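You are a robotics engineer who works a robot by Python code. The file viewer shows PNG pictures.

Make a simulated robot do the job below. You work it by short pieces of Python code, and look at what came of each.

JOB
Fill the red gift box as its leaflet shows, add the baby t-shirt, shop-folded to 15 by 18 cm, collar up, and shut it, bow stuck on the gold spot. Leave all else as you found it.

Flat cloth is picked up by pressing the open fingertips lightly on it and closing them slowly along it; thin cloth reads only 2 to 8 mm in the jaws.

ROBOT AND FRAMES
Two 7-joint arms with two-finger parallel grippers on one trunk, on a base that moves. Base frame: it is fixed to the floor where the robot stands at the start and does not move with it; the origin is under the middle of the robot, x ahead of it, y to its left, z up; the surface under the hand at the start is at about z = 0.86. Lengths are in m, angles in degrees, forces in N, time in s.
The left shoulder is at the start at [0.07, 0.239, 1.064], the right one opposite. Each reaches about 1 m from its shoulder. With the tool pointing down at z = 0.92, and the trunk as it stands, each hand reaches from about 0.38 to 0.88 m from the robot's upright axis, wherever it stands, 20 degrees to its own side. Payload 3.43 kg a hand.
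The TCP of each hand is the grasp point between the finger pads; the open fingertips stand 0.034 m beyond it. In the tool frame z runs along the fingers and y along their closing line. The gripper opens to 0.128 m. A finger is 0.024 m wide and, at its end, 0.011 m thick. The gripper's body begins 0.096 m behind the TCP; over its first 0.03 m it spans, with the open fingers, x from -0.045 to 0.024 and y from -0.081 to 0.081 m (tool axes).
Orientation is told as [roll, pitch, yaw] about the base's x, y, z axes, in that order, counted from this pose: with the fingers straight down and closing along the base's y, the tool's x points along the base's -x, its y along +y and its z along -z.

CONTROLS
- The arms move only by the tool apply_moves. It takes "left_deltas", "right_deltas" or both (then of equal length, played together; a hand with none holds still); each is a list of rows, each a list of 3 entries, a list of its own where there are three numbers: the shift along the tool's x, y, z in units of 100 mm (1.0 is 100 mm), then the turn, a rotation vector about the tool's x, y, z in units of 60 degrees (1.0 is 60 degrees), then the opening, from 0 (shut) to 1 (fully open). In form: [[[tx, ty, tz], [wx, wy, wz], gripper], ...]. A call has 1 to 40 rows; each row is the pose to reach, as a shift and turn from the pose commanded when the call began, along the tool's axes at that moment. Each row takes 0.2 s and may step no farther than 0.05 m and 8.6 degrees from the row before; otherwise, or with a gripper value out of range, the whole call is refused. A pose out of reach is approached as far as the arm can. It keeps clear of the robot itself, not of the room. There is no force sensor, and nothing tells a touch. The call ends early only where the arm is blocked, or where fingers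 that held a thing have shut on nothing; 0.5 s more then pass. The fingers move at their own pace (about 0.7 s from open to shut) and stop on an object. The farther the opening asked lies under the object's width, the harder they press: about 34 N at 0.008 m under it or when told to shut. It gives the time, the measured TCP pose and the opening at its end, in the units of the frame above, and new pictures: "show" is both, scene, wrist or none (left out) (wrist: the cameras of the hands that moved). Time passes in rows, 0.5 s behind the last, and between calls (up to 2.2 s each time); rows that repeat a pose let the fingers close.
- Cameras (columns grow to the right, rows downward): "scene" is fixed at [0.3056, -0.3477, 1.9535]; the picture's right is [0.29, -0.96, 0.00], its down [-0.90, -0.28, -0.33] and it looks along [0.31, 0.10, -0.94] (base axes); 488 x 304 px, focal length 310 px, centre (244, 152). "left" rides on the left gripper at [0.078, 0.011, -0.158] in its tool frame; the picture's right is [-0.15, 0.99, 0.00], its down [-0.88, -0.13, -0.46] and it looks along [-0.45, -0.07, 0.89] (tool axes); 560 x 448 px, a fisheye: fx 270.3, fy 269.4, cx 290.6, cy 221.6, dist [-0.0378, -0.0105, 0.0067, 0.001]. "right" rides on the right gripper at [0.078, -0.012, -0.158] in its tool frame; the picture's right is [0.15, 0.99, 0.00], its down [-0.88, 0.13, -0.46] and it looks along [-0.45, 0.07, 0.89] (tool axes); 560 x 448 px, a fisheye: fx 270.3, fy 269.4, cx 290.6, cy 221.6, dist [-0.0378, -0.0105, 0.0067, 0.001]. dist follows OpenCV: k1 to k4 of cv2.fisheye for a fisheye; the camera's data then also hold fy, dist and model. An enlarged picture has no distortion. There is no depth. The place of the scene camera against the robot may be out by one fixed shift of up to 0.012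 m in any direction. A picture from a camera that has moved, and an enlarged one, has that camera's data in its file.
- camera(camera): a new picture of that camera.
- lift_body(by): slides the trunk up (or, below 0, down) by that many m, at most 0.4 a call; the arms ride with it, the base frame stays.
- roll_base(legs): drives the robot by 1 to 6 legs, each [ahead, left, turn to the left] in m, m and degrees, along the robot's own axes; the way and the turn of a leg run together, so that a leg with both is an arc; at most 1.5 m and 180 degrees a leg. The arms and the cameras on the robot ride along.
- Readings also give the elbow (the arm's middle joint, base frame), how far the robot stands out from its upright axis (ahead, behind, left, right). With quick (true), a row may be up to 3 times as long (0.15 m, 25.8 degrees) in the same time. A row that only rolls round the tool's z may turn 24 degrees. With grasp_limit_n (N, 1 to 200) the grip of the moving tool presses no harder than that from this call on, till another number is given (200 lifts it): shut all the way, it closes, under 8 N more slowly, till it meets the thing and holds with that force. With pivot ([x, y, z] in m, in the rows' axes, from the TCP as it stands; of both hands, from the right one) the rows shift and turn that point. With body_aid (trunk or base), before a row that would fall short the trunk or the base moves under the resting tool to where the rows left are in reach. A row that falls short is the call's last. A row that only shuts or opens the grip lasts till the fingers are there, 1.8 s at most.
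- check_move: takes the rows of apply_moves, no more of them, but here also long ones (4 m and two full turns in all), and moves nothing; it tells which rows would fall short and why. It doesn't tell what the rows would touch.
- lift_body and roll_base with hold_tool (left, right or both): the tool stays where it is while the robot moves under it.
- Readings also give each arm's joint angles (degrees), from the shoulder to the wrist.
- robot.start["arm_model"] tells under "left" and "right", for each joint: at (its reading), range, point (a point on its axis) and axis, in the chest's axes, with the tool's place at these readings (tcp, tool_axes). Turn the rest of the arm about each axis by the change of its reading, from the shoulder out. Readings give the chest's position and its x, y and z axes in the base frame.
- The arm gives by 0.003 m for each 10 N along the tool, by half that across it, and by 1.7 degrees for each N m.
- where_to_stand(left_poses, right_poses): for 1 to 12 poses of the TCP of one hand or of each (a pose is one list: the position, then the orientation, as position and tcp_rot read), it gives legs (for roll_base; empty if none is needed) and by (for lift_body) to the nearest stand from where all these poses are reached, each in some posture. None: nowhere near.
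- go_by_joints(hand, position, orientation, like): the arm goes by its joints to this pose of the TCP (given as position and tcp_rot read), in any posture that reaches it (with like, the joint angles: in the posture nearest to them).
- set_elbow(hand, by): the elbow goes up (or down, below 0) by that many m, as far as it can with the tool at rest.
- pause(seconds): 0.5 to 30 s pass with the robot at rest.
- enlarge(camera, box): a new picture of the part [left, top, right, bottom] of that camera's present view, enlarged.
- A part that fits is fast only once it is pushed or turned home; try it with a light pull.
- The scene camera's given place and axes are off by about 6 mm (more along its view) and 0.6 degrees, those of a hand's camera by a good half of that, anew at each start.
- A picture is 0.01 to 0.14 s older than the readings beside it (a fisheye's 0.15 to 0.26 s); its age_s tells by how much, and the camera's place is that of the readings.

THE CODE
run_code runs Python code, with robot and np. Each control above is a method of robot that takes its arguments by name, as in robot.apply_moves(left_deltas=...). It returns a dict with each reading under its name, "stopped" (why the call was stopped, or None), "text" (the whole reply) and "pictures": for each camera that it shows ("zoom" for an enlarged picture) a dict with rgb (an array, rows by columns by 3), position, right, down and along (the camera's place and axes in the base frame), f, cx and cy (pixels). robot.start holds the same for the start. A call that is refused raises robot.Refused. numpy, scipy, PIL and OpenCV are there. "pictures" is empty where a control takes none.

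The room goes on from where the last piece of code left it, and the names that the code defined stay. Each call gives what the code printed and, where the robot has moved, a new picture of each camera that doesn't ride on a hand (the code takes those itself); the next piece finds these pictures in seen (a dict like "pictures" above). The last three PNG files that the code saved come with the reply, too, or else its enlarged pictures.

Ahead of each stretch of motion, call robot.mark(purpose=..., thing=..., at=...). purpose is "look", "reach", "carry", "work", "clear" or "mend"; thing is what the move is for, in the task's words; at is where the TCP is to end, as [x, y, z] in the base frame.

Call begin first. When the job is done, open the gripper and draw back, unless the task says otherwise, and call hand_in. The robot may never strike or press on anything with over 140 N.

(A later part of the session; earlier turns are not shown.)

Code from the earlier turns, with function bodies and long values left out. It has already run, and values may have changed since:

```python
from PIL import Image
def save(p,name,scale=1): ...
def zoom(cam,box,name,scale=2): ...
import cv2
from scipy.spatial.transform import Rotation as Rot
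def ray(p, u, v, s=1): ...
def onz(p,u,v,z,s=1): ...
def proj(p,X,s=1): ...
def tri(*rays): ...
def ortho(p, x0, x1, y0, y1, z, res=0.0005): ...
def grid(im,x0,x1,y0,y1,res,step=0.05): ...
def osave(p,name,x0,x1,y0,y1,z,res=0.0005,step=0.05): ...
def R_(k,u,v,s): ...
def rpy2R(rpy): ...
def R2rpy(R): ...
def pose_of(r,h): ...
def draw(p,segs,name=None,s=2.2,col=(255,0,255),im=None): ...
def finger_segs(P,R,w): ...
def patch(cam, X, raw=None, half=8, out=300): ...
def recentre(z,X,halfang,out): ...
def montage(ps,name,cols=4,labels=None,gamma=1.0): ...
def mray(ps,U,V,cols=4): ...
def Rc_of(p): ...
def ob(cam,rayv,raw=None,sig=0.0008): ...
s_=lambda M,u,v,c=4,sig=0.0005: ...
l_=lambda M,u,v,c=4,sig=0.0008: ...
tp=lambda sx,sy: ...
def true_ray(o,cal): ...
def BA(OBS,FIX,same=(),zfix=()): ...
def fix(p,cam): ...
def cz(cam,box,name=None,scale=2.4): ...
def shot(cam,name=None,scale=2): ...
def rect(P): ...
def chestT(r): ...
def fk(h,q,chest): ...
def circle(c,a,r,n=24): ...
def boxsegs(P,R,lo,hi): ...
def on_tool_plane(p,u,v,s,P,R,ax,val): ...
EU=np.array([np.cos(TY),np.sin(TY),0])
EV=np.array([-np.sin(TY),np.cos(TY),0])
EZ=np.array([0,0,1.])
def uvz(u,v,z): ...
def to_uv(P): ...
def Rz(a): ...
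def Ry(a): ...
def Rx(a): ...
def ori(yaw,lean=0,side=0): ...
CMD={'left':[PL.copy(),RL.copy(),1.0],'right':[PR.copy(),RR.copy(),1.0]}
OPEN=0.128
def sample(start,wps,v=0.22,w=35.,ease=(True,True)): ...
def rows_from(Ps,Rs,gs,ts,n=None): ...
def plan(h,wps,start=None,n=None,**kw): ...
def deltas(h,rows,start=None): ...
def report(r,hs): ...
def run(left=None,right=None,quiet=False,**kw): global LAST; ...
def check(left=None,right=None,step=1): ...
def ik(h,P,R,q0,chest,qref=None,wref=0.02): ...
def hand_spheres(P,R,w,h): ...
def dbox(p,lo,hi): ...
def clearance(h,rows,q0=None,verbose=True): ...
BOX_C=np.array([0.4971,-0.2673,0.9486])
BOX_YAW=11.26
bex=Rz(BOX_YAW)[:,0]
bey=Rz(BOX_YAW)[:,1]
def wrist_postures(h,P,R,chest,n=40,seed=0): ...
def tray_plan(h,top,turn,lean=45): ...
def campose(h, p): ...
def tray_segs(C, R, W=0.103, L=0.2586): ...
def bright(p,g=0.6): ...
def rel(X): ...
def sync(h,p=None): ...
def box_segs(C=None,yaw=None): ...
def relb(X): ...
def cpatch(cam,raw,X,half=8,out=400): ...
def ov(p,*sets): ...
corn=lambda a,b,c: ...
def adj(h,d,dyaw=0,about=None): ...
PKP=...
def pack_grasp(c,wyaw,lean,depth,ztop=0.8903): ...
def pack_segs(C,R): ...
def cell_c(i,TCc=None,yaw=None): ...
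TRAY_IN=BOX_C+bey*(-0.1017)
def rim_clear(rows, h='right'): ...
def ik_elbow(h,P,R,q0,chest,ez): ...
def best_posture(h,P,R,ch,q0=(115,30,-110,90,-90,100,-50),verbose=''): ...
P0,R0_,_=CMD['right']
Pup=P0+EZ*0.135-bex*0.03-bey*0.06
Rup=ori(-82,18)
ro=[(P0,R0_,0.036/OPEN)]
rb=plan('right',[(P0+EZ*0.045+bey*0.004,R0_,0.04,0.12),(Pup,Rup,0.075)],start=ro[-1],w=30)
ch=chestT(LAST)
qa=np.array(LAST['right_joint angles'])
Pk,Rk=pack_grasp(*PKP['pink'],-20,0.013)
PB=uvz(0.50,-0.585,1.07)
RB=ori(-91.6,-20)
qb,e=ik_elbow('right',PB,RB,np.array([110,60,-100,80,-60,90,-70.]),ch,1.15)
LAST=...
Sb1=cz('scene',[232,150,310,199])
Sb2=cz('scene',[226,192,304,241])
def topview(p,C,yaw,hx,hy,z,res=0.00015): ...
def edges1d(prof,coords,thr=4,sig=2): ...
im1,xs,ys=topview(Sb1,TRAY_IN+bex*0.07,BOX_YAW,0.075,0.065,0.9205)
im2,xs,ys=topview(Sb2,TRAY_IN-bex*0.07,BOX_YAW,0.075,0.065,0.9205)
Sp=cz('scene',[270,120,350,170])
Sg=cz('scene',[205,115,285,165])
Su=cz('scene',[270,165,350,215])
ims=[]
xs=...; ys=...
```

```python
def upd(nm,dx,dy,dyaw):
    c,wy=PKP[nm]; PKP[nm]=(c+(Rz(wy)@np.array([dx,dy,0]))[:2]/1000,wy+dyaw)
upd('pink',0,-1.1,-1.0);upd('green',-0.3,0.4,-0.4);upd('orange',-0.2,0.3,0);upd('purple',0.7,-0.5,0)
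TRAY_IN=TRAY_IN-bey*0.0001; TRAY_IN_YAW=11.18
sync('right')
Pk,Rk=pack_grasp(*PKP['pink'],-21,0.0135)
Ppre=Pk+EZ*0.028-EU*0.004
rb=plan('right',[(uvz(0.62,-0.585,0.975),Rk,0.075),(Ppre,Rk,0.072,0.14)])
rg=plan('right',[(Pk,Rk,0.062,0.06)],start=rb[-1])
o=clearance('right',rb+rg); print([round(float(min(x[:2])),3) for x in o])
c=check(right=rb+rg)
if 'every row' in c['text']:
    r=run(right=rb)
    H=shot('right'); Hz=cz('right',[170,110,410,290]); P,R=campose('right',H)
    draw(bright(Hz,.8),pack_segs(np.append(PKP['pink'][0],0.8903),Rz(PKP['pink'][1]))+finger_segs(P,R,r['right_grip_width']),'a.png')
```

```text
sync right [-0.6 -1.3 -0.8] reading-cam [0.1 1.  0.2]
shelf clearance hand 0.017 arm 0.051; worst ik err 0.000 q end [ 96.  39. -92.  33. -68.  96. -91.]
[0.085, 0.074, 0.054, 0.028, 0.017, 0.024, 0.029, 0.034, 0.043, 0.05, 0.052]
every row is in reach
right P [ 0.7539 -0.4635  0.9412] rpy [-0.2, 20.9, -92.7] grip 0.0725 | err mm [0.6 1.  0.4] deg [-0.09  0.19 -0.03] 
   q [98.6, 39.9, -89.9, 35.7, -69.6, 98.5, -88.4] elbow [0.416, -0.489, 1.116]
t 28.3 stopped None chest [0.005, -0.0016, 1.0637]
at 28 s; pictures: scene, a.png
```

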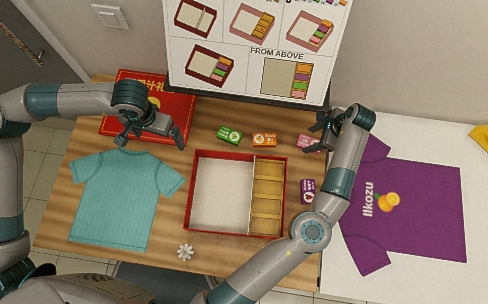

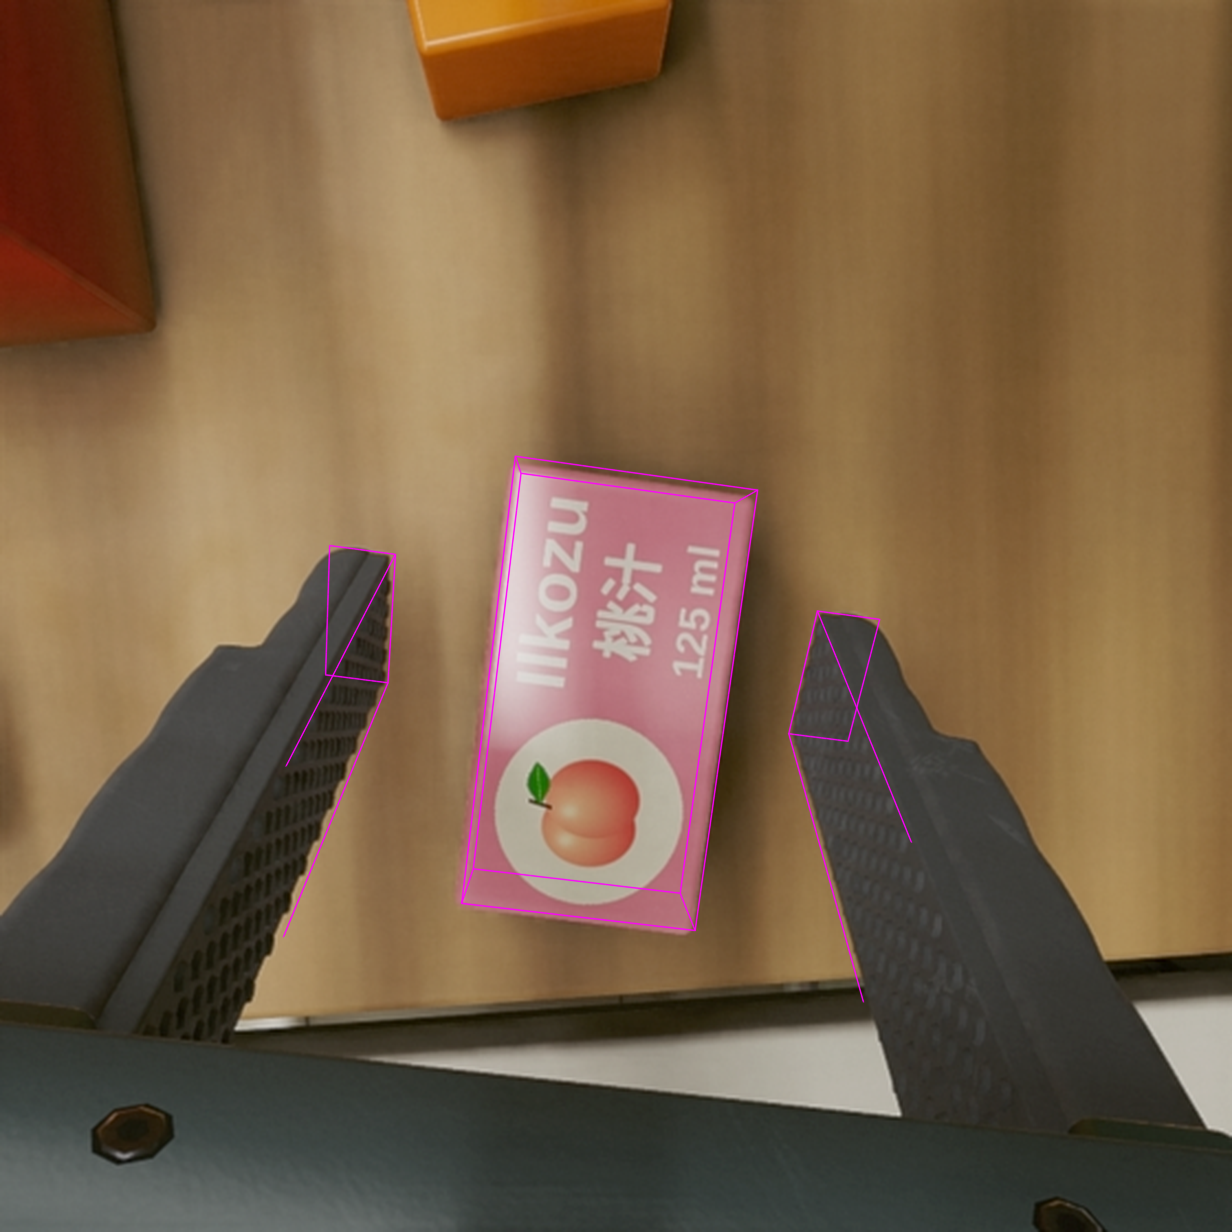

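```python
def pack_grasp2(c,wyaw,lean,depth,ztop=0.8903):
    # like pack_grasp, with the contact patch centred on the carton
    P,R=pack_grasp(c,wyaw,lean,depth,ztop); a=np.radians(abs(lean))
    off=0.0 if lean==0 else np.sign(lean)*0.010*max(0,np.cos(2*a))
    return P+Rz(wyaw)[:,1]*off,R
def carry_check(rows,h='right'):
    o=clearance(h,rows,verbose=False); print('shelf',[round(float(min(x[:2])),3) for x in o],'rim',round(rim_clear(rows),3))
    return 'every row' in check(**{h:rows},step=1 if len(rows)<=40 else 2)['text']
sync('right',H)
LEAN=-21
Pk,Rk=pack_grasp2(*PKP['pink'],LEAN,0.0135); Pk=Pk-EU*0.0003-EV*0.0005
rg=plan('right',[(Pk,Rk,0.060,0.06)])
Pc,Rc_=pack_grasp2(cell_c(0),TRAY_IN_YAW,LEAN,0.0135,0.939)
rc=plan('right',[(Pk+EZ*0.012-EU*0.004,Rk,0,0.06),(Pk+EZ*0.05-EU*0.075,Rk,0,.16),(Pk+EZ*0.108-EU*0.19+EV*0.02,ori(-87,LEAN),0),(Pc+EZ*0.058+bex*0.018-bey*0.02,Rc_,0),(Pc+EZ*0.026+bex*0.001,Rc_,0,0.08)],start=(Pk,Rk,0))
if carry_check(rg+rc):
    run(right=rg,quiet=True)
    r=run(right=[(Pk,Rk,0)],grasp_limit_n=7)
    Hg=cz('right',[170,110,410,290]); P,R=campose('right',Hg)
    C=np.append(PKP['pink'][0],0.8903); PIH=(R.T@(C-P),R.T@Rz(PKP['pink'][1]))
    draw(bright(Hg,.8),pack_segs(C,Rz(PKP['pink'][1])),'a.png')
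```

```text
sync right [ 0.5 -0.1  0.1] reading-cam [0.1 1.  0.2]
shelf [0.033, 0.043, 0.052, 0.057, 0.051, 0.041, 0.03, 0.036, 0.056, 0.067, 0.076, 0.097, 0.121, 0.149, 0.174, 0.187, 0.196, 0.203, 0.205] rim 0.045
every row is in reach
right P [ 0.7569 -0.4705  0.9139] rpy [-0.1, 21.1, -92.5] grip 0.0461 | err mm [0.2 1.3 1.1] deg [0.1  0.09 0.14] 
   q [96.2, 39.6, -89.7, 33.9, -69.8, 96.9, -90.8] elbow [0.419, -0.488, 1.102]
t 32.0 stopped None chest [0.0048, -0.0015, 1.0637]
at 32 s; pictures: scene, a.png
```

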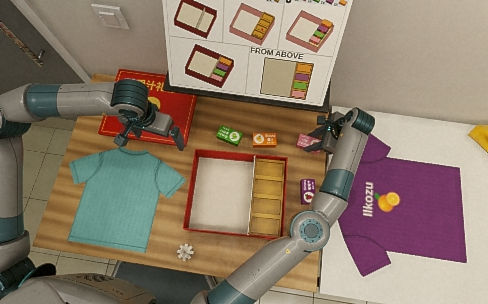

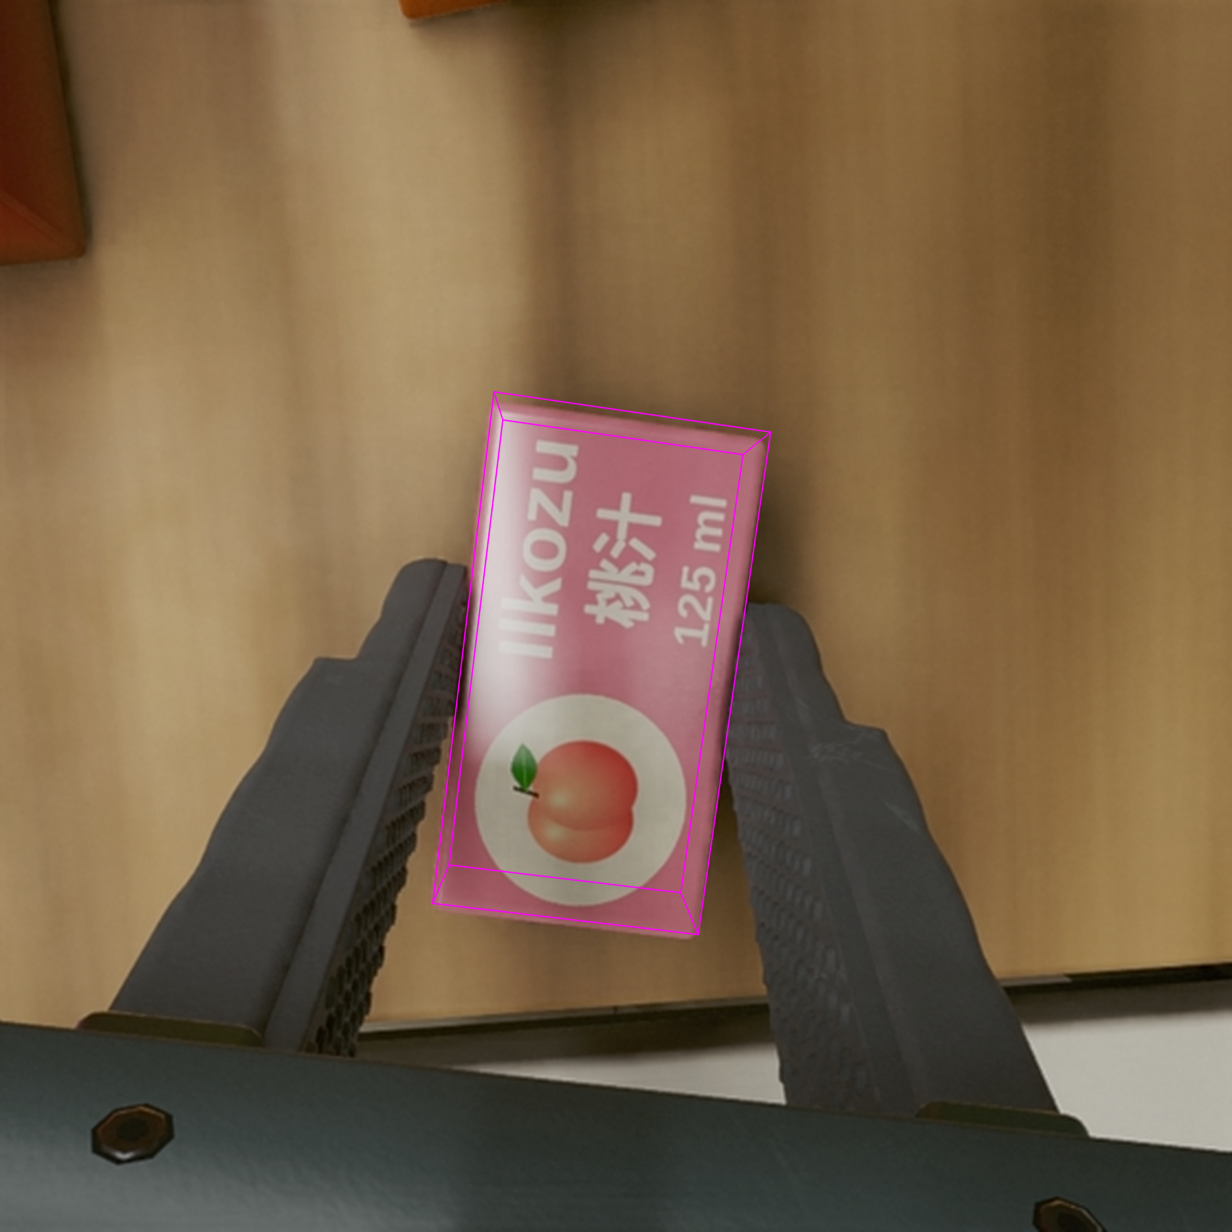

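```python
PIH=(PIH[0]+PIH[1]@np.array([0,-0.0011,0]),PIH[1])
def hand_for(C,Robj,IH): R=Robj@IH[1].T; return C-R@IH[0],R
SEAT=0.939
Pc,Rc_=hand_for(np.append(cell_c(0)[:2],SEAT),Rz(TRAY_IN_YAW),PIH)
rc=plan('right',[(Pk+EZ*0.012-EU*0.004,Rk,0,0.06),(Pk+EZ*0.05-EU*0.075,Rk,0,.16),(Pk+EZ*0.108-EU*0.19+EV*0.02,ori(-87,LEAN),0),(Pc+EZ*0.062+bex*0.018-bey*0.02,Rc_,0),(Pc+EZ*0.047+bex*0.002,Rc_,0,0.09),(Pc+EZ*0.027+bex*0.001,Rc_,0,0.06)])
def place_view(name='a.png',box=(170,110,410,290)):
    Hc=cz('right',box); P,R=campose('right',Hc); C=P+R@PIH[0]; Ro=R@PIH[1]
    Rt=Rz(TRAY_IN_YAW+90)
    im=draw(bright(Hc,.8),pack_segs(C,Ro)[1:2]+finger_segs(P,R,LAST['right_grip_width']))
    cells=[np.array([cell_c(i)+Rz(TRAY_IN_YAW)@np.array([a*.025,b*.0448,0]) for a,b in((1,1),(1,-1),(-1,-1),(-1,1),(1,1))]) for i in range(4)]
    pk=np.array([C+Ro@np.array([a*.023,b*.0427,0]) for a,b in((1,1),(1,-1),(-1,-1),(-1,1),(1,1))])
    im=draw(Hc,[pk],im=im,col=(0,255,0))
    rim=np.array([BOX_C+Rz(BOX_YAW)@np.array([a*.1309,b*.1546,0]) for a,b in((1,1),(1,-1),(-1,-1),(-1,1),(1,1))])
    draw(Hc,cells+[rim],name,col=(0,255,255),im=im)
    print('carton rel. tray',np.round(Rz(-TRAY_IN_YAW)@(C-TRAY_IN)*1000,1),'rot',np.round(np.degrees(Rot.from_matrix(Rz(-TRAY_IN_YAW)@Ro).as_rotvec()),2))
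    return Hc,C,Ro
if carry_check(rc):
    robot.mark(purpose='carry',thing='pink juice carton',at=list(map(float,Pc)))
    r=run(right=rc)
    Hc,C,Ro=place_view()
```

```text
shelf [0.051, 0.04, 0.03, 0.04, 0.064, 0.068, 0.084, 0.108, 0.134, 0.163, 0.183, 0.195, 0.2, 0.203, 0.204] rim 0.051
every row is in reach
right P [ 0.4233 -0.3923  0.9888] rpy [0.1, 21.0, -78.5] grip 0.0461 | err mm [-1.7  0.6 -0.7] deg [-0.08 -0.22  0.17] 
   q [110.5, 79.6, -88.0, 117.6, -57.8, 96.7, -57.3] elbow [0.172, -0.655, 1.102]
t 35.6 stopped None chest [0.0038, -0.002, 1.0621]
carton rel. tray [-96.8  -0.   44.5] rot [-0.04 -0.18  0.22]
at 36 s; pictures: scene, a.png
```

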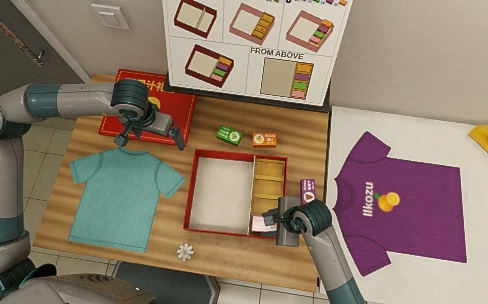

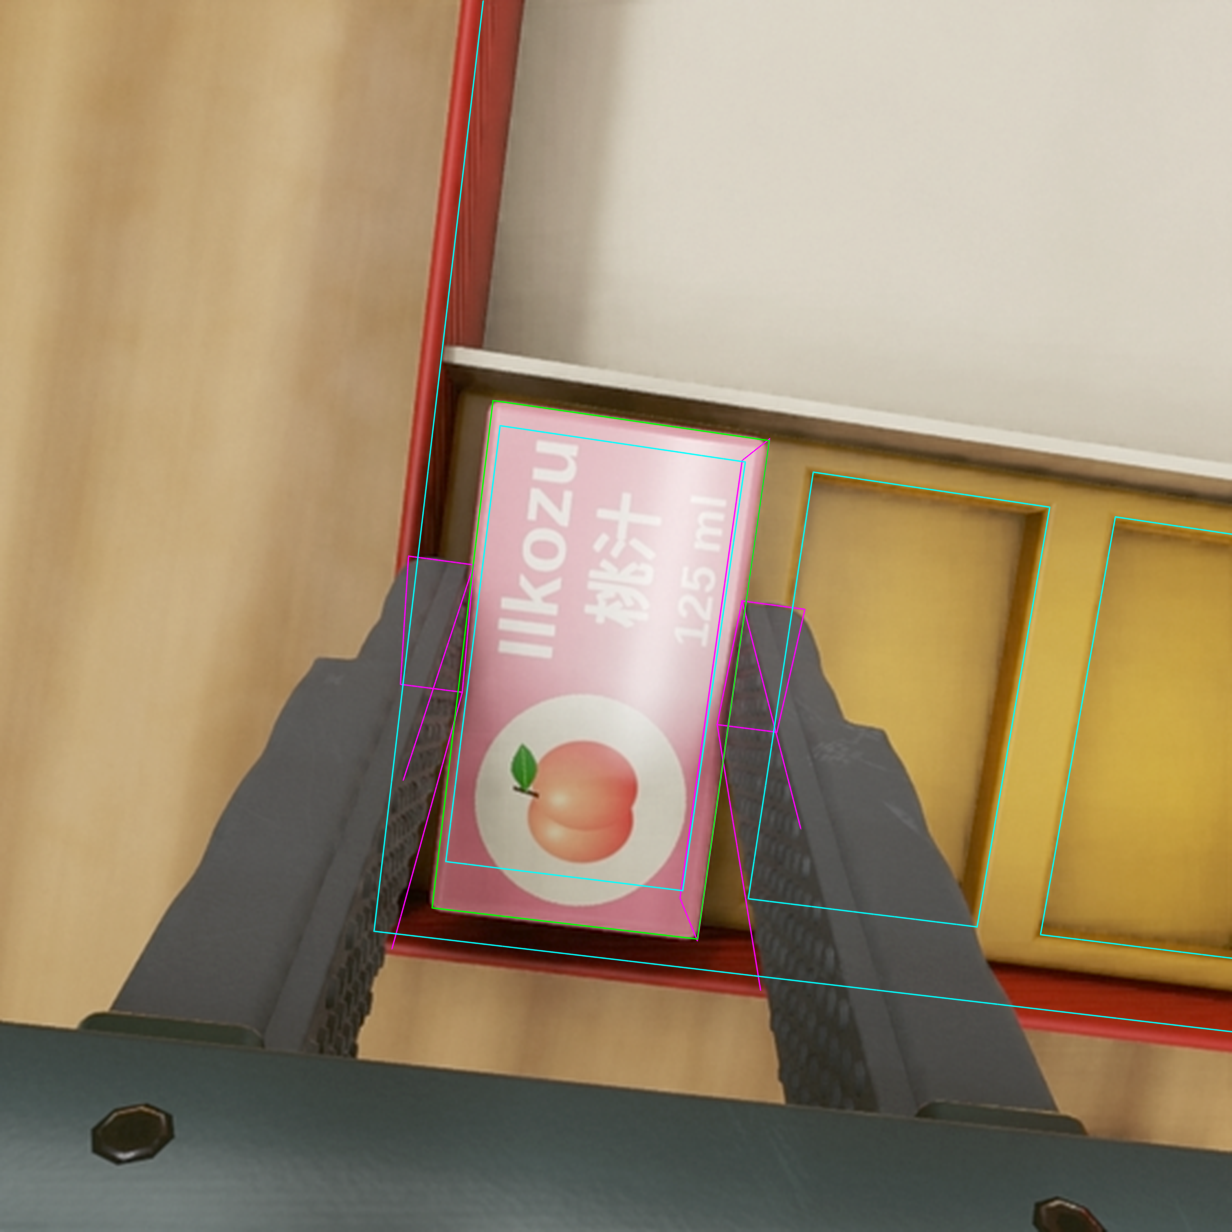

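```python
def seat(i,C,Ro,dx=0.0,dy=0.0,zs=0.9383):
    tgt=cell_c(i)+bex*dx+bey*dy; d=tgt-C; dz=zs-C[2]; d[2]=0
    dyaw=TRAY_IN_YAW-np.degrees(np.arctan2(Ro[1,0],Ro[0,0]))
    Pa,Ra=adj('right',d,dyaw,C)
    return run(right=plan('right',[(Pa-EZ*0.002,Ra,0,0.02),(Pa+EZ*dz,Ra,0,0.04)]))
seat(0,C,Ro,dx=0.0007,dy=-0.0004)
Hc,C,Ro=place_view()
```

```text
right P [ 0.4247 -0.3924  0.9638] rpy [0.0, 21.1, -79.0] grip 0.0463 | err mm [-1.6  0.6  1.1] deg [-0.01 -0.1  -0.07] 
   q [107.7, 80.5, -88.9, 118.7, -59.9, 94.0, -58.2] elbow [0.168, -0.657, 1.094]
t 37.2 stopped None chest [0.0036, -0.002, 1.0622]
carton rel. tray [-95.3  -0.2  19.8] rot [ 0.06 -0.04 -0.22]
at 37 s; pictures: scene, a.png
```

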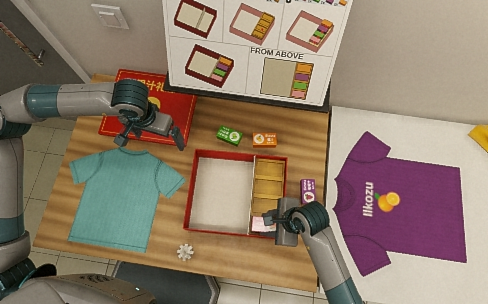

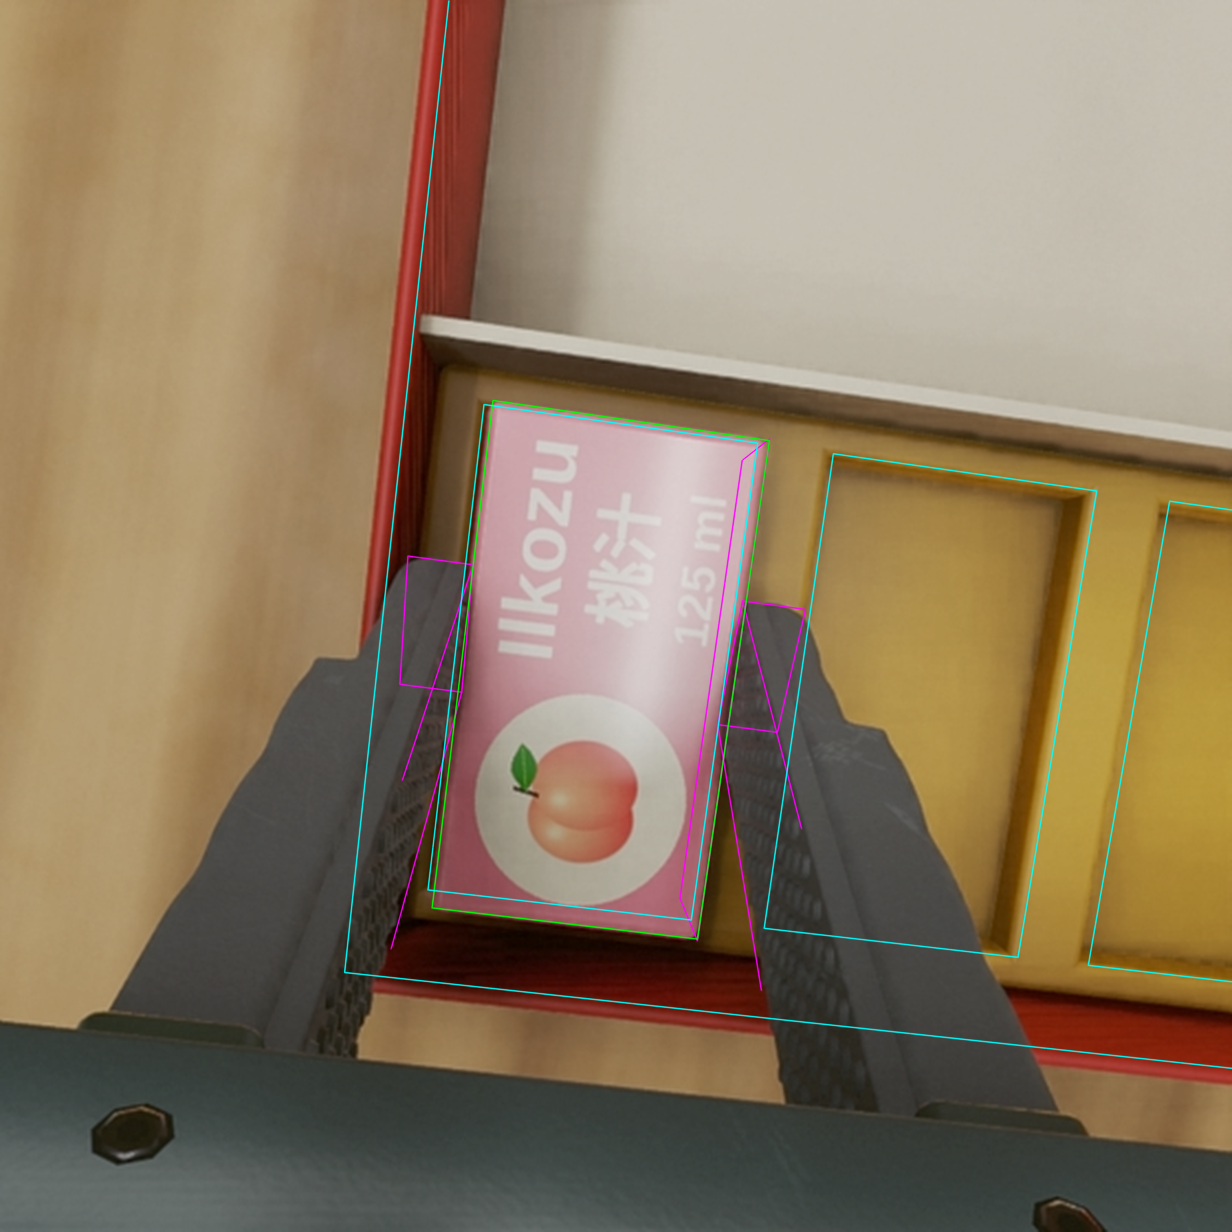

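```python
def back(R,b): return Rot.from_rotvec(-np.radians(b)*EV).as_matrix()@R
def tipat(Pg,Rg,d,R):
    # TCP so that the fingertip middle is shifted by d, with orientation R
    t=np.array([0,0,.034]); return Pg+Rg@t+np.array(d)-R@t
SEAT=0.940
P0,R0_,_=CMD['right']
ro=[(P0+bex*0.0008+EZ*0.001,R0_,0.0505/OPEN)]
LEAN=-41
Pk,Rk=pack_grasp2(*PKP['green'],LEAN,0.016)
Ra,Rb=back(Rk,7),back(Rk,16)
rup=plan('right',[(ro[0][0]+EZ*0.032,R0_,0.0505,0.09)],start=ro[-1])
rb=plan('right',[(ro[0][0]+EZ*0.03,R0_,0.0505,0.09),(ro[0][0]+EZ*0.055+bex*0.07+bey*0.05,ori(-84,-30),0.07),(tipat(Pk,Rk,EZ*0.10-EU*0.045,Rb),Rb,0.075),(tipat(Pk,Rk,EZ*0.034-EU*0.003,Ra),Ra,0.072,0.12)],start=ro[-1])
rg=plan('right',[(Pk,Rk,0.060,0.06)],start=rb[-1])
if carry_check(ro+rb+rg):
    print(min((P+R@np.array([x,y,.034]))[2] for P,R,g in rb[3:9] for x in(-.012,.012) for y in(-.04,.04)))
    print([np.round(to_uv(P+R@np.array([-.012,-g*.064-.011,.034])),3) for P,R,g in rb[6:]])
```

```text
shelf [0.209, 0.206, 0.203, 0.194, 0.163, 0.135, 0.112, 0.09, 0.07, 0.053, 0.041, 0.035, 0.04, 0.045, 0.037, 0.036, 0.036, 0.038, 0.042, 0.045] rim 0.013
every row is in reach
0.9699092620022709
[array([ 0.466, -0.329,  0.977]), array([ 0.506, -0.301,  0.973]), array([ 0.542, -0.279,  0.968]), array([ 0.571, -0.264,  0.964]), array([ 0.589, -0.261,  0.959]), array([ 0.604, -0.26 ,  0.948]), array([ 0.615, -0.26 ,  0.932]), array([ 0.622, -0.261,  0.912]), array([ 0.624, -0.262,  0.903])]
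at 37 s; pictures: scene
```

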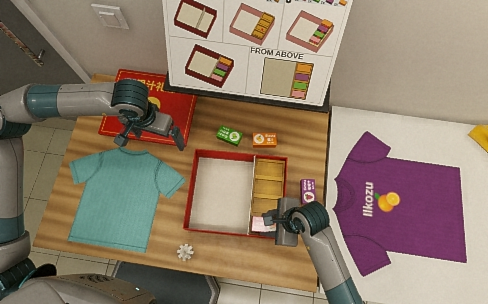

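```python
rb=plan('right',[(ro[0][0]+EZ*0.03,R0_,0.0505,0.09),(ro[0][0]+EZ*0.055+bex*0.07+bey*0.05,ori(-84,-30),0.07),(tipat(Pk,Rk,EZ*0.104-EU*0.04,back(Rk,17)),back(Rk,17),0.075),(tipat(Pk,Rk,EZ*0.030-EU*0.002,Ra),Ra,0.072,0.12)],start=ro[-1])
if carry_check(ro+rb):
    robot.mark(purpose='clear',thing='pink juice carton',at=list(map(float,ro[0][0]+EZ*0.03)))
    r=run(right=ro)
    if r['right_grip_width']>0.048:
        robot.mark(purpose='reach',thing='green juice carton',at=list(map(float,Pk)))
        r=run(right=rb)
        H=shot('right'); Hz=cz('right',[170,110,410,290]); P,R=campose('right',H)
        draw(bright(Hz,.8),pack_segs(np.append(PKP['green'][0],0.8903),Rz(PKP['green'][1]))+finger_segs(P,R,r['right_grip_width']),'a.png')
```

```text
shelf [0.209, 0.206, 0.202, 0.192, 0.16, 0.132, 0.109, 0.086, 0.064, 0.047, 0.036, 0.031, 0.037, 0.044, 0.038, 0.038] rim 0.033
every row is in reach
right P [ 0.4258 -0.3918  0.9631] rpy [-0.1, 21.2, -79.0] grip 0.0502 | err mm [-1.3  1.1 -0.6] deg [ 0.07  0.01 -0.04] 
   q [107.5, 80.3, -88.9, 118.6, -60.0, 93.9, -58.3] elbow [0.169, -0.656, 1.094]
t 38.8 stopped None chest [0.0037, -0.0019, 1.0621]
right P [ 0.6956 -0.1864  0.9367] rpy [9.2, 42.6, -90.5] grip 0.073 | err mm [-1.1  1.2 -0.2] deg [ 0.16 -0.01 -0.03] 
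   q [94.2, 48.5, -89.4, 89.6, -60.1, 58.9, -51.7] elbow [0.377, -0.539, 1.088]
t 42.6 stopped None chest [0.0048, -0.0013, 1.0651]
at 43 s; pictures: scene, a.png
```

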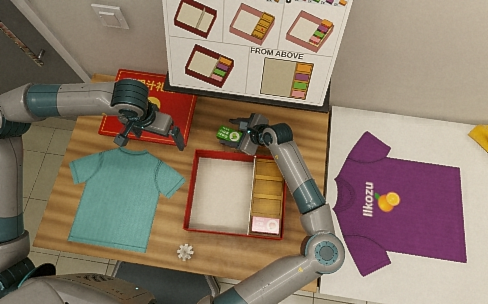

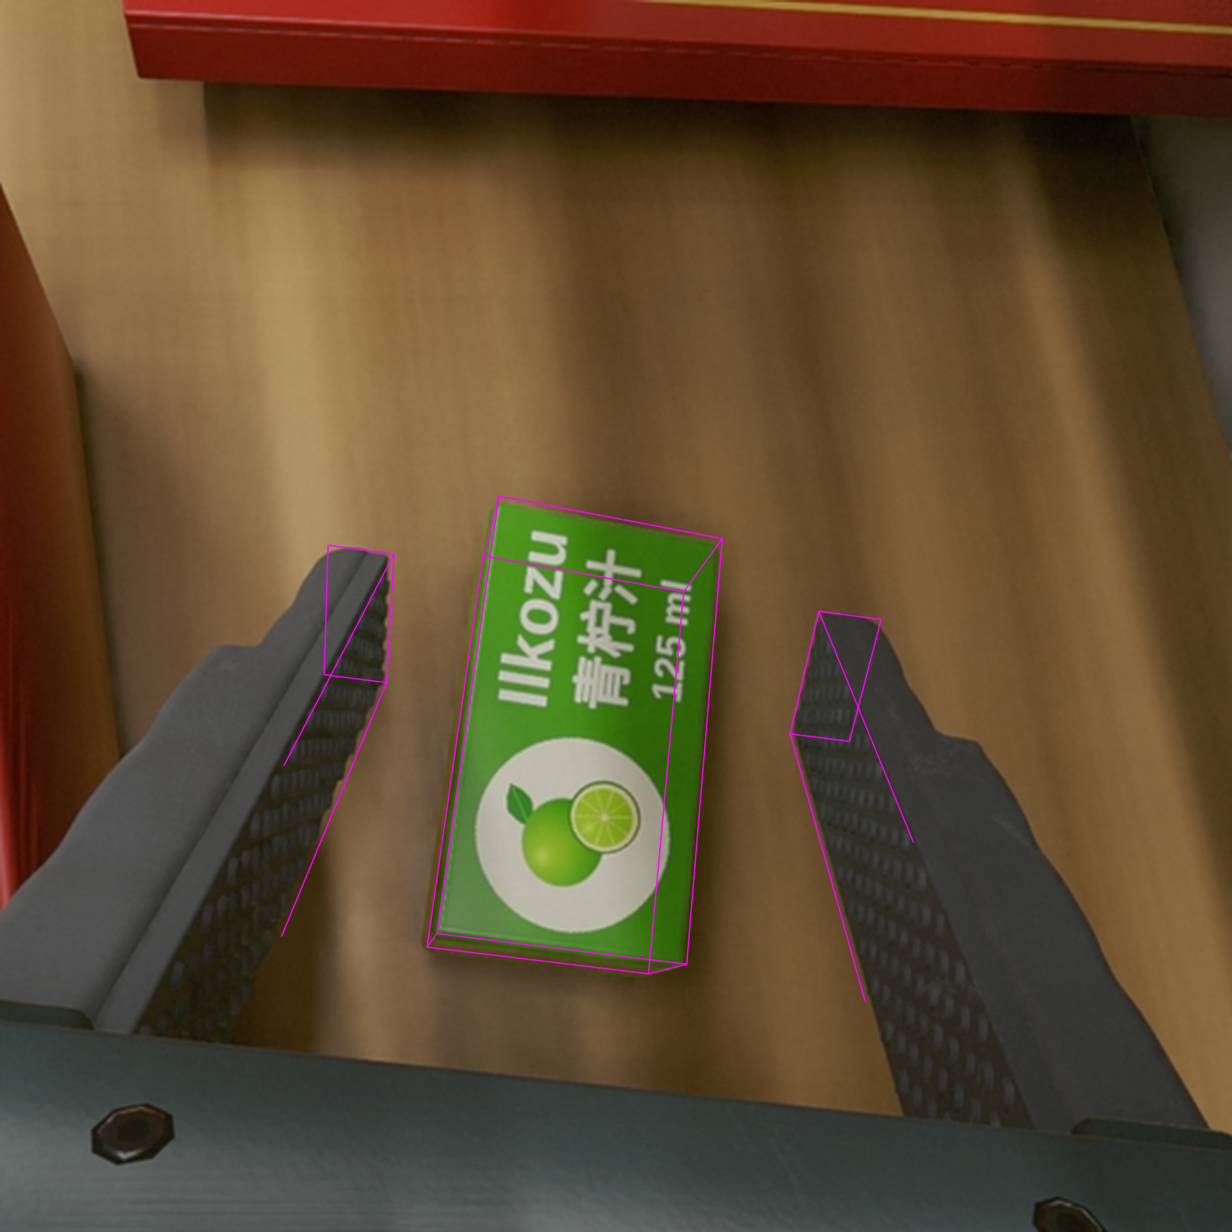

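```python
def grab(nm,Pk,Rk,N=7):
    global PIH
    run(right=plan('right',[(Pk,Rk,0.058,0.06)]),quiet=True)
    r=run(right=[(Pk,Rk,0)],grasp_limit_n=N)
    Hg=cz('right',[170,110,410,290]); P,R=campose('right',Hg)
    C=np.append(PKP[nm][0],0.8903); c=R.T@(C-P); c[1]=0.0
    Ro=R.T@Rz(PKP[nm][1]); PIH=(c,Ro)
    draw(bright(Hg,.8),pack_segs(P+R@c,R@Ro),'b.png')
    return r['right_grip_width']
sync('right',H)
w=grab('green',Pk,Rk)
Pc,Rc_=hand_for(np.append(cell_c(1)[:2],SEAT),Rz(TRAY_IN_YAW),PIH)
Rm=back(ori(-90,LEAN),10)
rc=plan('right',[(Pk+EZ*0.008,Rk,0,0.05),(tipat(Pk,Rk,EZ*0.045-EU*0.004,back(Rk,9)),back(Rk,9),0,.12),(tipat(Pk,Rk,EZ*0.112-EU*0.04-EV*0.008,back(Rk,17)),back(Rk,17),0,.16),(tipat(Pk,Rk,EZ*0.122-EU*0.14-EV*0.08,Rm),Rm,0),(Pc+EZ*0.062+bex*0.018+bey*0.012,Rc_,0),(Pc+EZ*0.046,Rc_,0,0.09),(Pc+EZ*0.022,Rc_,0,0.06)])
def pack_low(rows):
    out=[]
    for P,R,g in rows:
        C=P+R@PIH[0]; Ro=R@PIH[1]; cs=np.array([C+Ro@np.array([a*.023,b*.043,-.03]) for a in(-1,1) for b in(-1,1)])
        q=(cs-BOX_C)@Rz(BOX_YAW); out.append((round(float(q[:,0].min()),3),round(float(q[:,1].max()),3),round(float(q[:,1].min()),3),round(float(q[:,2].min()),3)))
    return out
print(pack_low(rc))
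ok=carry_check(rc)
```

```text
sync right [-1.2  0.3 -0.6] reading-cam [0.  0.8 0.4]
right P [ 0.7024 -0.1861  0.9082] rpy [0.0, 40.8, -96.5] grip 0.0461 | err mm [0.6 0.7 0.4] deg [-0.2   0.02  0.1 ] 
   q [92.5, 45.1, -90.1, 83.1, -57.5, 64.1, -52.4] elbow [0.395, -0.52, 1.079]
t 45.1 stopped None chest [0.0047, -0.0012, 1.0648]
[(0.186, 0.101, 0.005, -0.086), (0.186, 0.101, 0.005, -0.074), (0.186, 0.101, 0.005, -0.054), (0.181, 0.101, 0.005, -0.029), (0.169, 0.099, 0.002, -0.001), (0.151, 0.094, -0.002, 0.015), (0.121, 0.078, -0.018, 0.022), (0.083, 0.051, -0.044, 0.026), (0.047, 0.024, -0.069, 0.029), (0.01, -0.006, -0.097, 0.029), (-0.023, -0.035, -0.122, 0.026), (-0.043, -0.05, -0.137, 0.021), (-0.054, -0.058, -0.144, 0.011), (-0.055, -0.059, -0.145, 0.0), (-0.055, -0.059, -0.145, -0.011), (-0.055, -0.059, -0.145, -0.017)]
shelf [0.043, 0.034, 0.035, 0.04, 0.029, 0.027, 0.041, 0.062, 0.082, 0.098, 0.113, 0.128, 0.142, 0.147, 0.151, 0.154] rim 0.016
every row is in reach
at 45 s; pictures: scene, b.png
```

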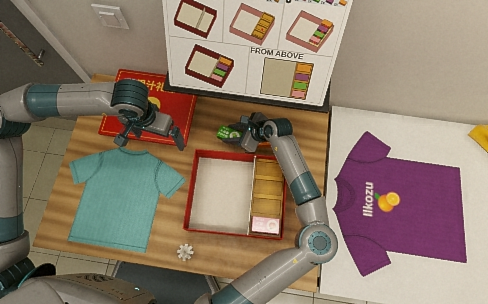

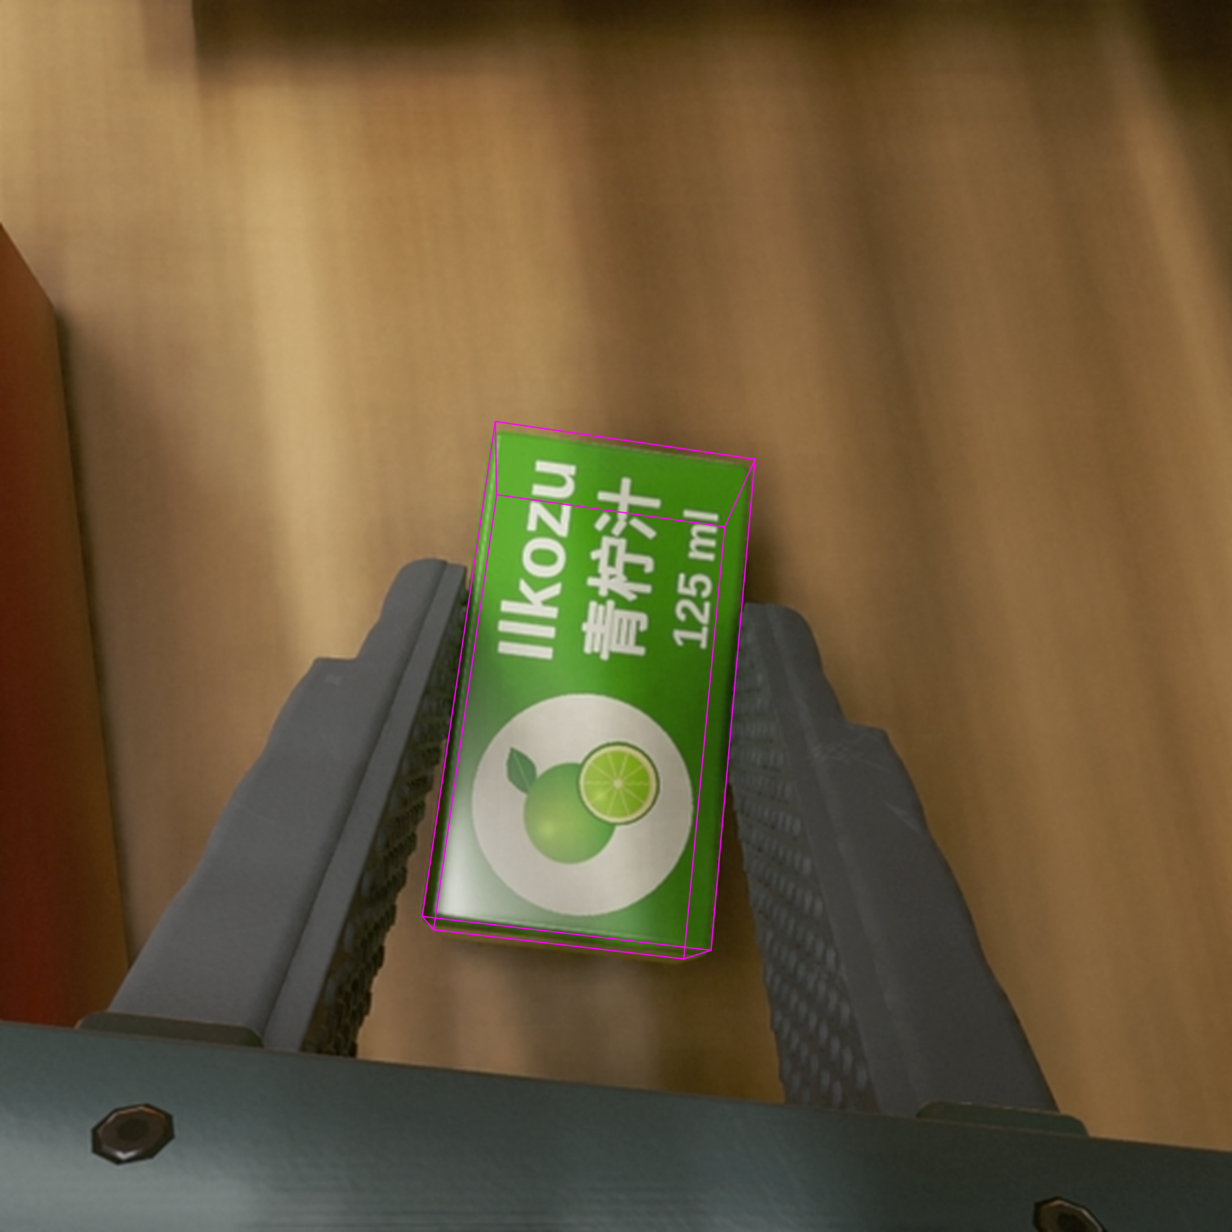

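```python
PIH=(PIH[0]+PIH[1]@np.array([0,-0.0007,0]),PIH[1])
robot.mark(purpose='carry',thing='green juice carton',at=list(map(float,Pc)))
r=run(right=rc)
Hc,C,Ro=place_view()
```

```text
right P [ 0.489  -0.3876  0.98  ] rpy [0.1, 40.6, -78.4] grip 0.0461 | err mm [0.5 0.4 0.5] deg [-0.2  -0.11  0.2 ] 
   q [98.4, 75.8, -84.9, 100.6, -46.5, 90.6, -71.6] elbow [0.205, -0.647, 1.087]
t 48.7 stopped None chest [0.0041, -0.0021, 1.0636]
carton rel. tray [-31.5  -1.2  41.5] rot [-0.18 -0.09  0.19]
at 49 s; pictures: scene, a.png
```

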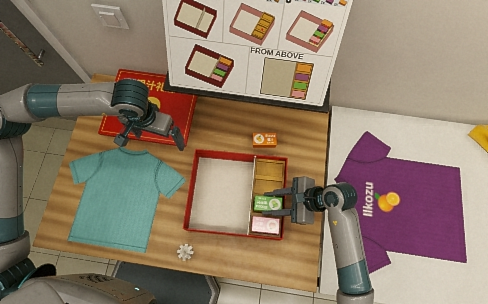

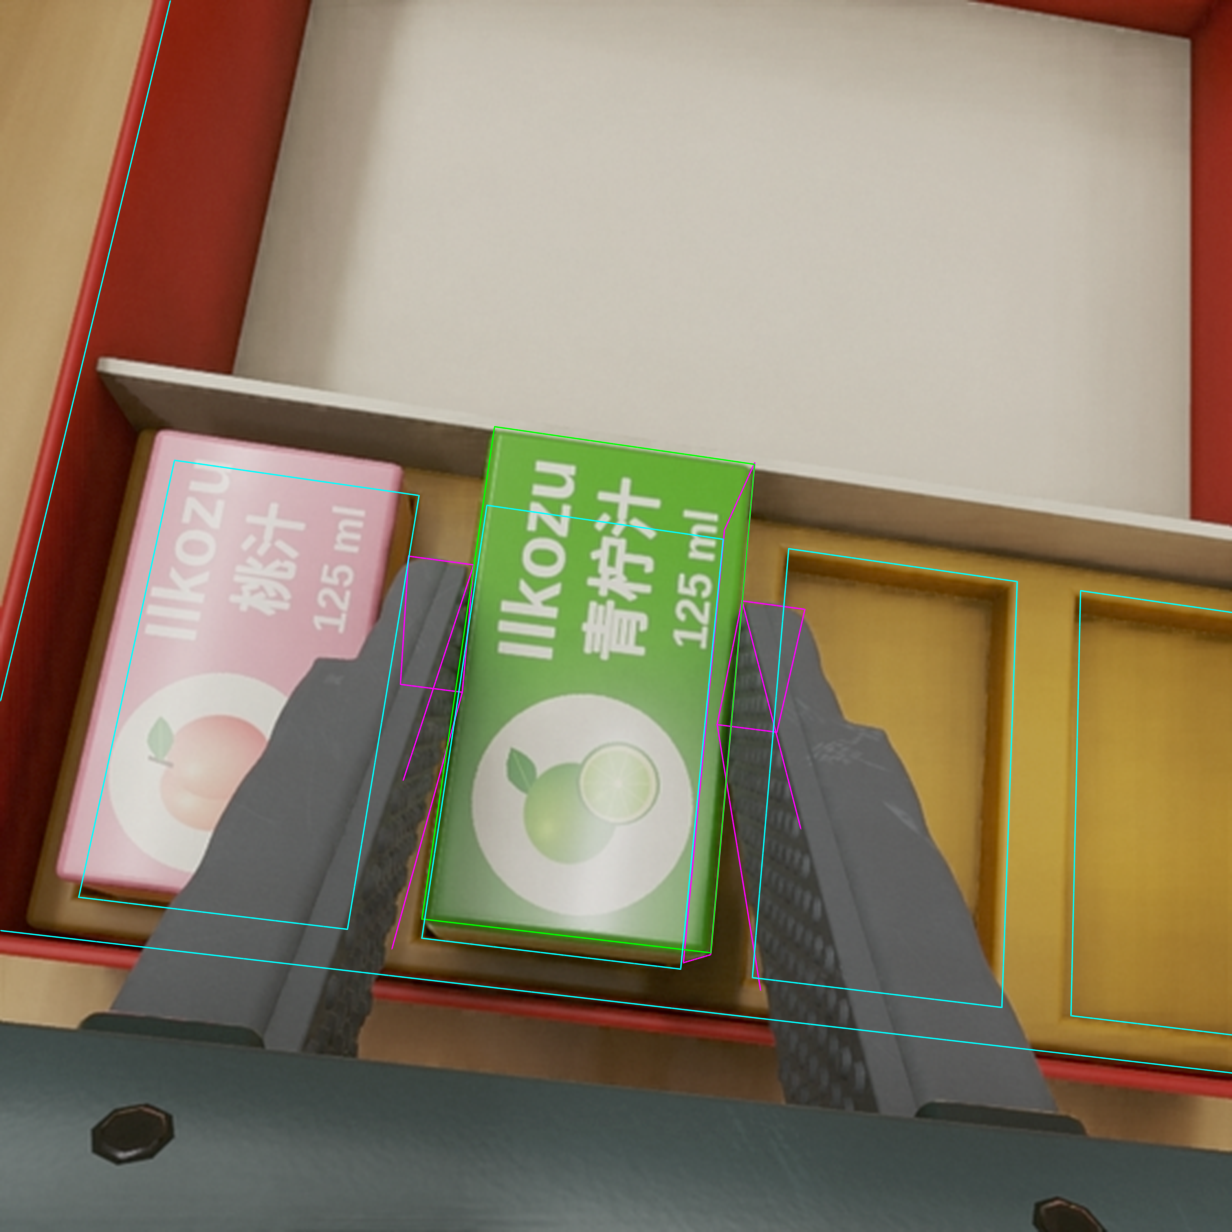

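```python
seat(1,C,Ro,dx=-0.0002,dy=0.0,zs=0.9392)
Hc,C,Ro=place_view('b.png')
if C[2]<0.9415:
    P0,R0_,_=CMD['right']
    ro=[(P0+EZ*0.0005,R0_,0.053/OPEN)]
    LEAN=-14
    Pk,Rk=pack_grasp2(*PKP['purple'],LEAN,0.0145)
    rb=plan('right',[(ro[0][0]+EZ*0.036,R0_,0.053,0.09),(np.array([0.525,-0.445,1.018]),ori(-118,-27),0.066),(Pk+EZ*0.085+bey*0.003,ori(-158,-16),0.07),(Pk+EZ*0.03,Rk,0.07,0.12)],start=ro[-1],w=40)
    print([np.round(min((P+R@np.array([x,y*(g*.064+.011),.034]))[2] for x in(-.012,.012) for y in(-1,1)),3) for P,R,g in rb])
    print([np.round(max(relb(P+R@np.array([x,y*(g*.064+.011),.034]))[1] for x in(-.012,.012) for y in(-1,1))) for P,R,g in rb])
    ok=carry_check(ro+rb)
```

```text
right P [ 0.4881 -0.3866  0.9583] rpy [0.1, 40.7, -78.4] grip 0.0461 | err mm [0.6 0.4 1.6] deg [-0.11 -0.09  0.39] 
   q [96.1, 76.4, -85.4, 101.5, -47.4, 88.5, -73.1] elbow [0.201, -0.648, 1.081]
t 49.9 stopped None chest [0.0041, -0.0021, 1.0636]
carton rel. tray [-32.3  -0.   19.9] rot [-0.1  -0.09  0.23]
[np.float64(0.933), np.float64(0.949), np.float64(0.959), np.float64(0.965), np.float64(0.97), np.float64(0.974), np.float64(0.978), np.float64(0.98), np.float64(0.982), np.float64(0.982), np.float64(0.981), np.float64(0.979), np.float64(0.977), np.float64(0.973), np.float64(0.969), np.float64(0.964), np.float64(0.956), np.float64(0.94), np.float64(0.917), np.float64(0.906)]
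[np.float64(-84.0), np.float64(-84.0), np.float64(-84.0), np.float64(-86.0), np.float64(-90.0), np.float64(-97.0), np.float64(-106.0), np.float64(-116.0), np.float64(-125.0), np.float64(-133.0), np.float64(-143.0), np.float64(-153.0), np.float64(-165.0), np.float64(-175.0), np.float64(-184.0), np.float64(-191.0), np.float64(-194.0), np.float64(-196.0), np.float64(-197.0), np.float64(-197.0)]
shelf [0.166, 0.161, 0.154, 0.149, 0.148, 0.149, 0.152, 0.157, 0.161, 0.163, 0.166, 0.167, 0.165, 0.149, 0.134, 0.12, 0.111, 0.107, 0.105, 0.108, 0.111] rim 0.062
every row is in reach
at 50 s; pictures: scene, b.png
```

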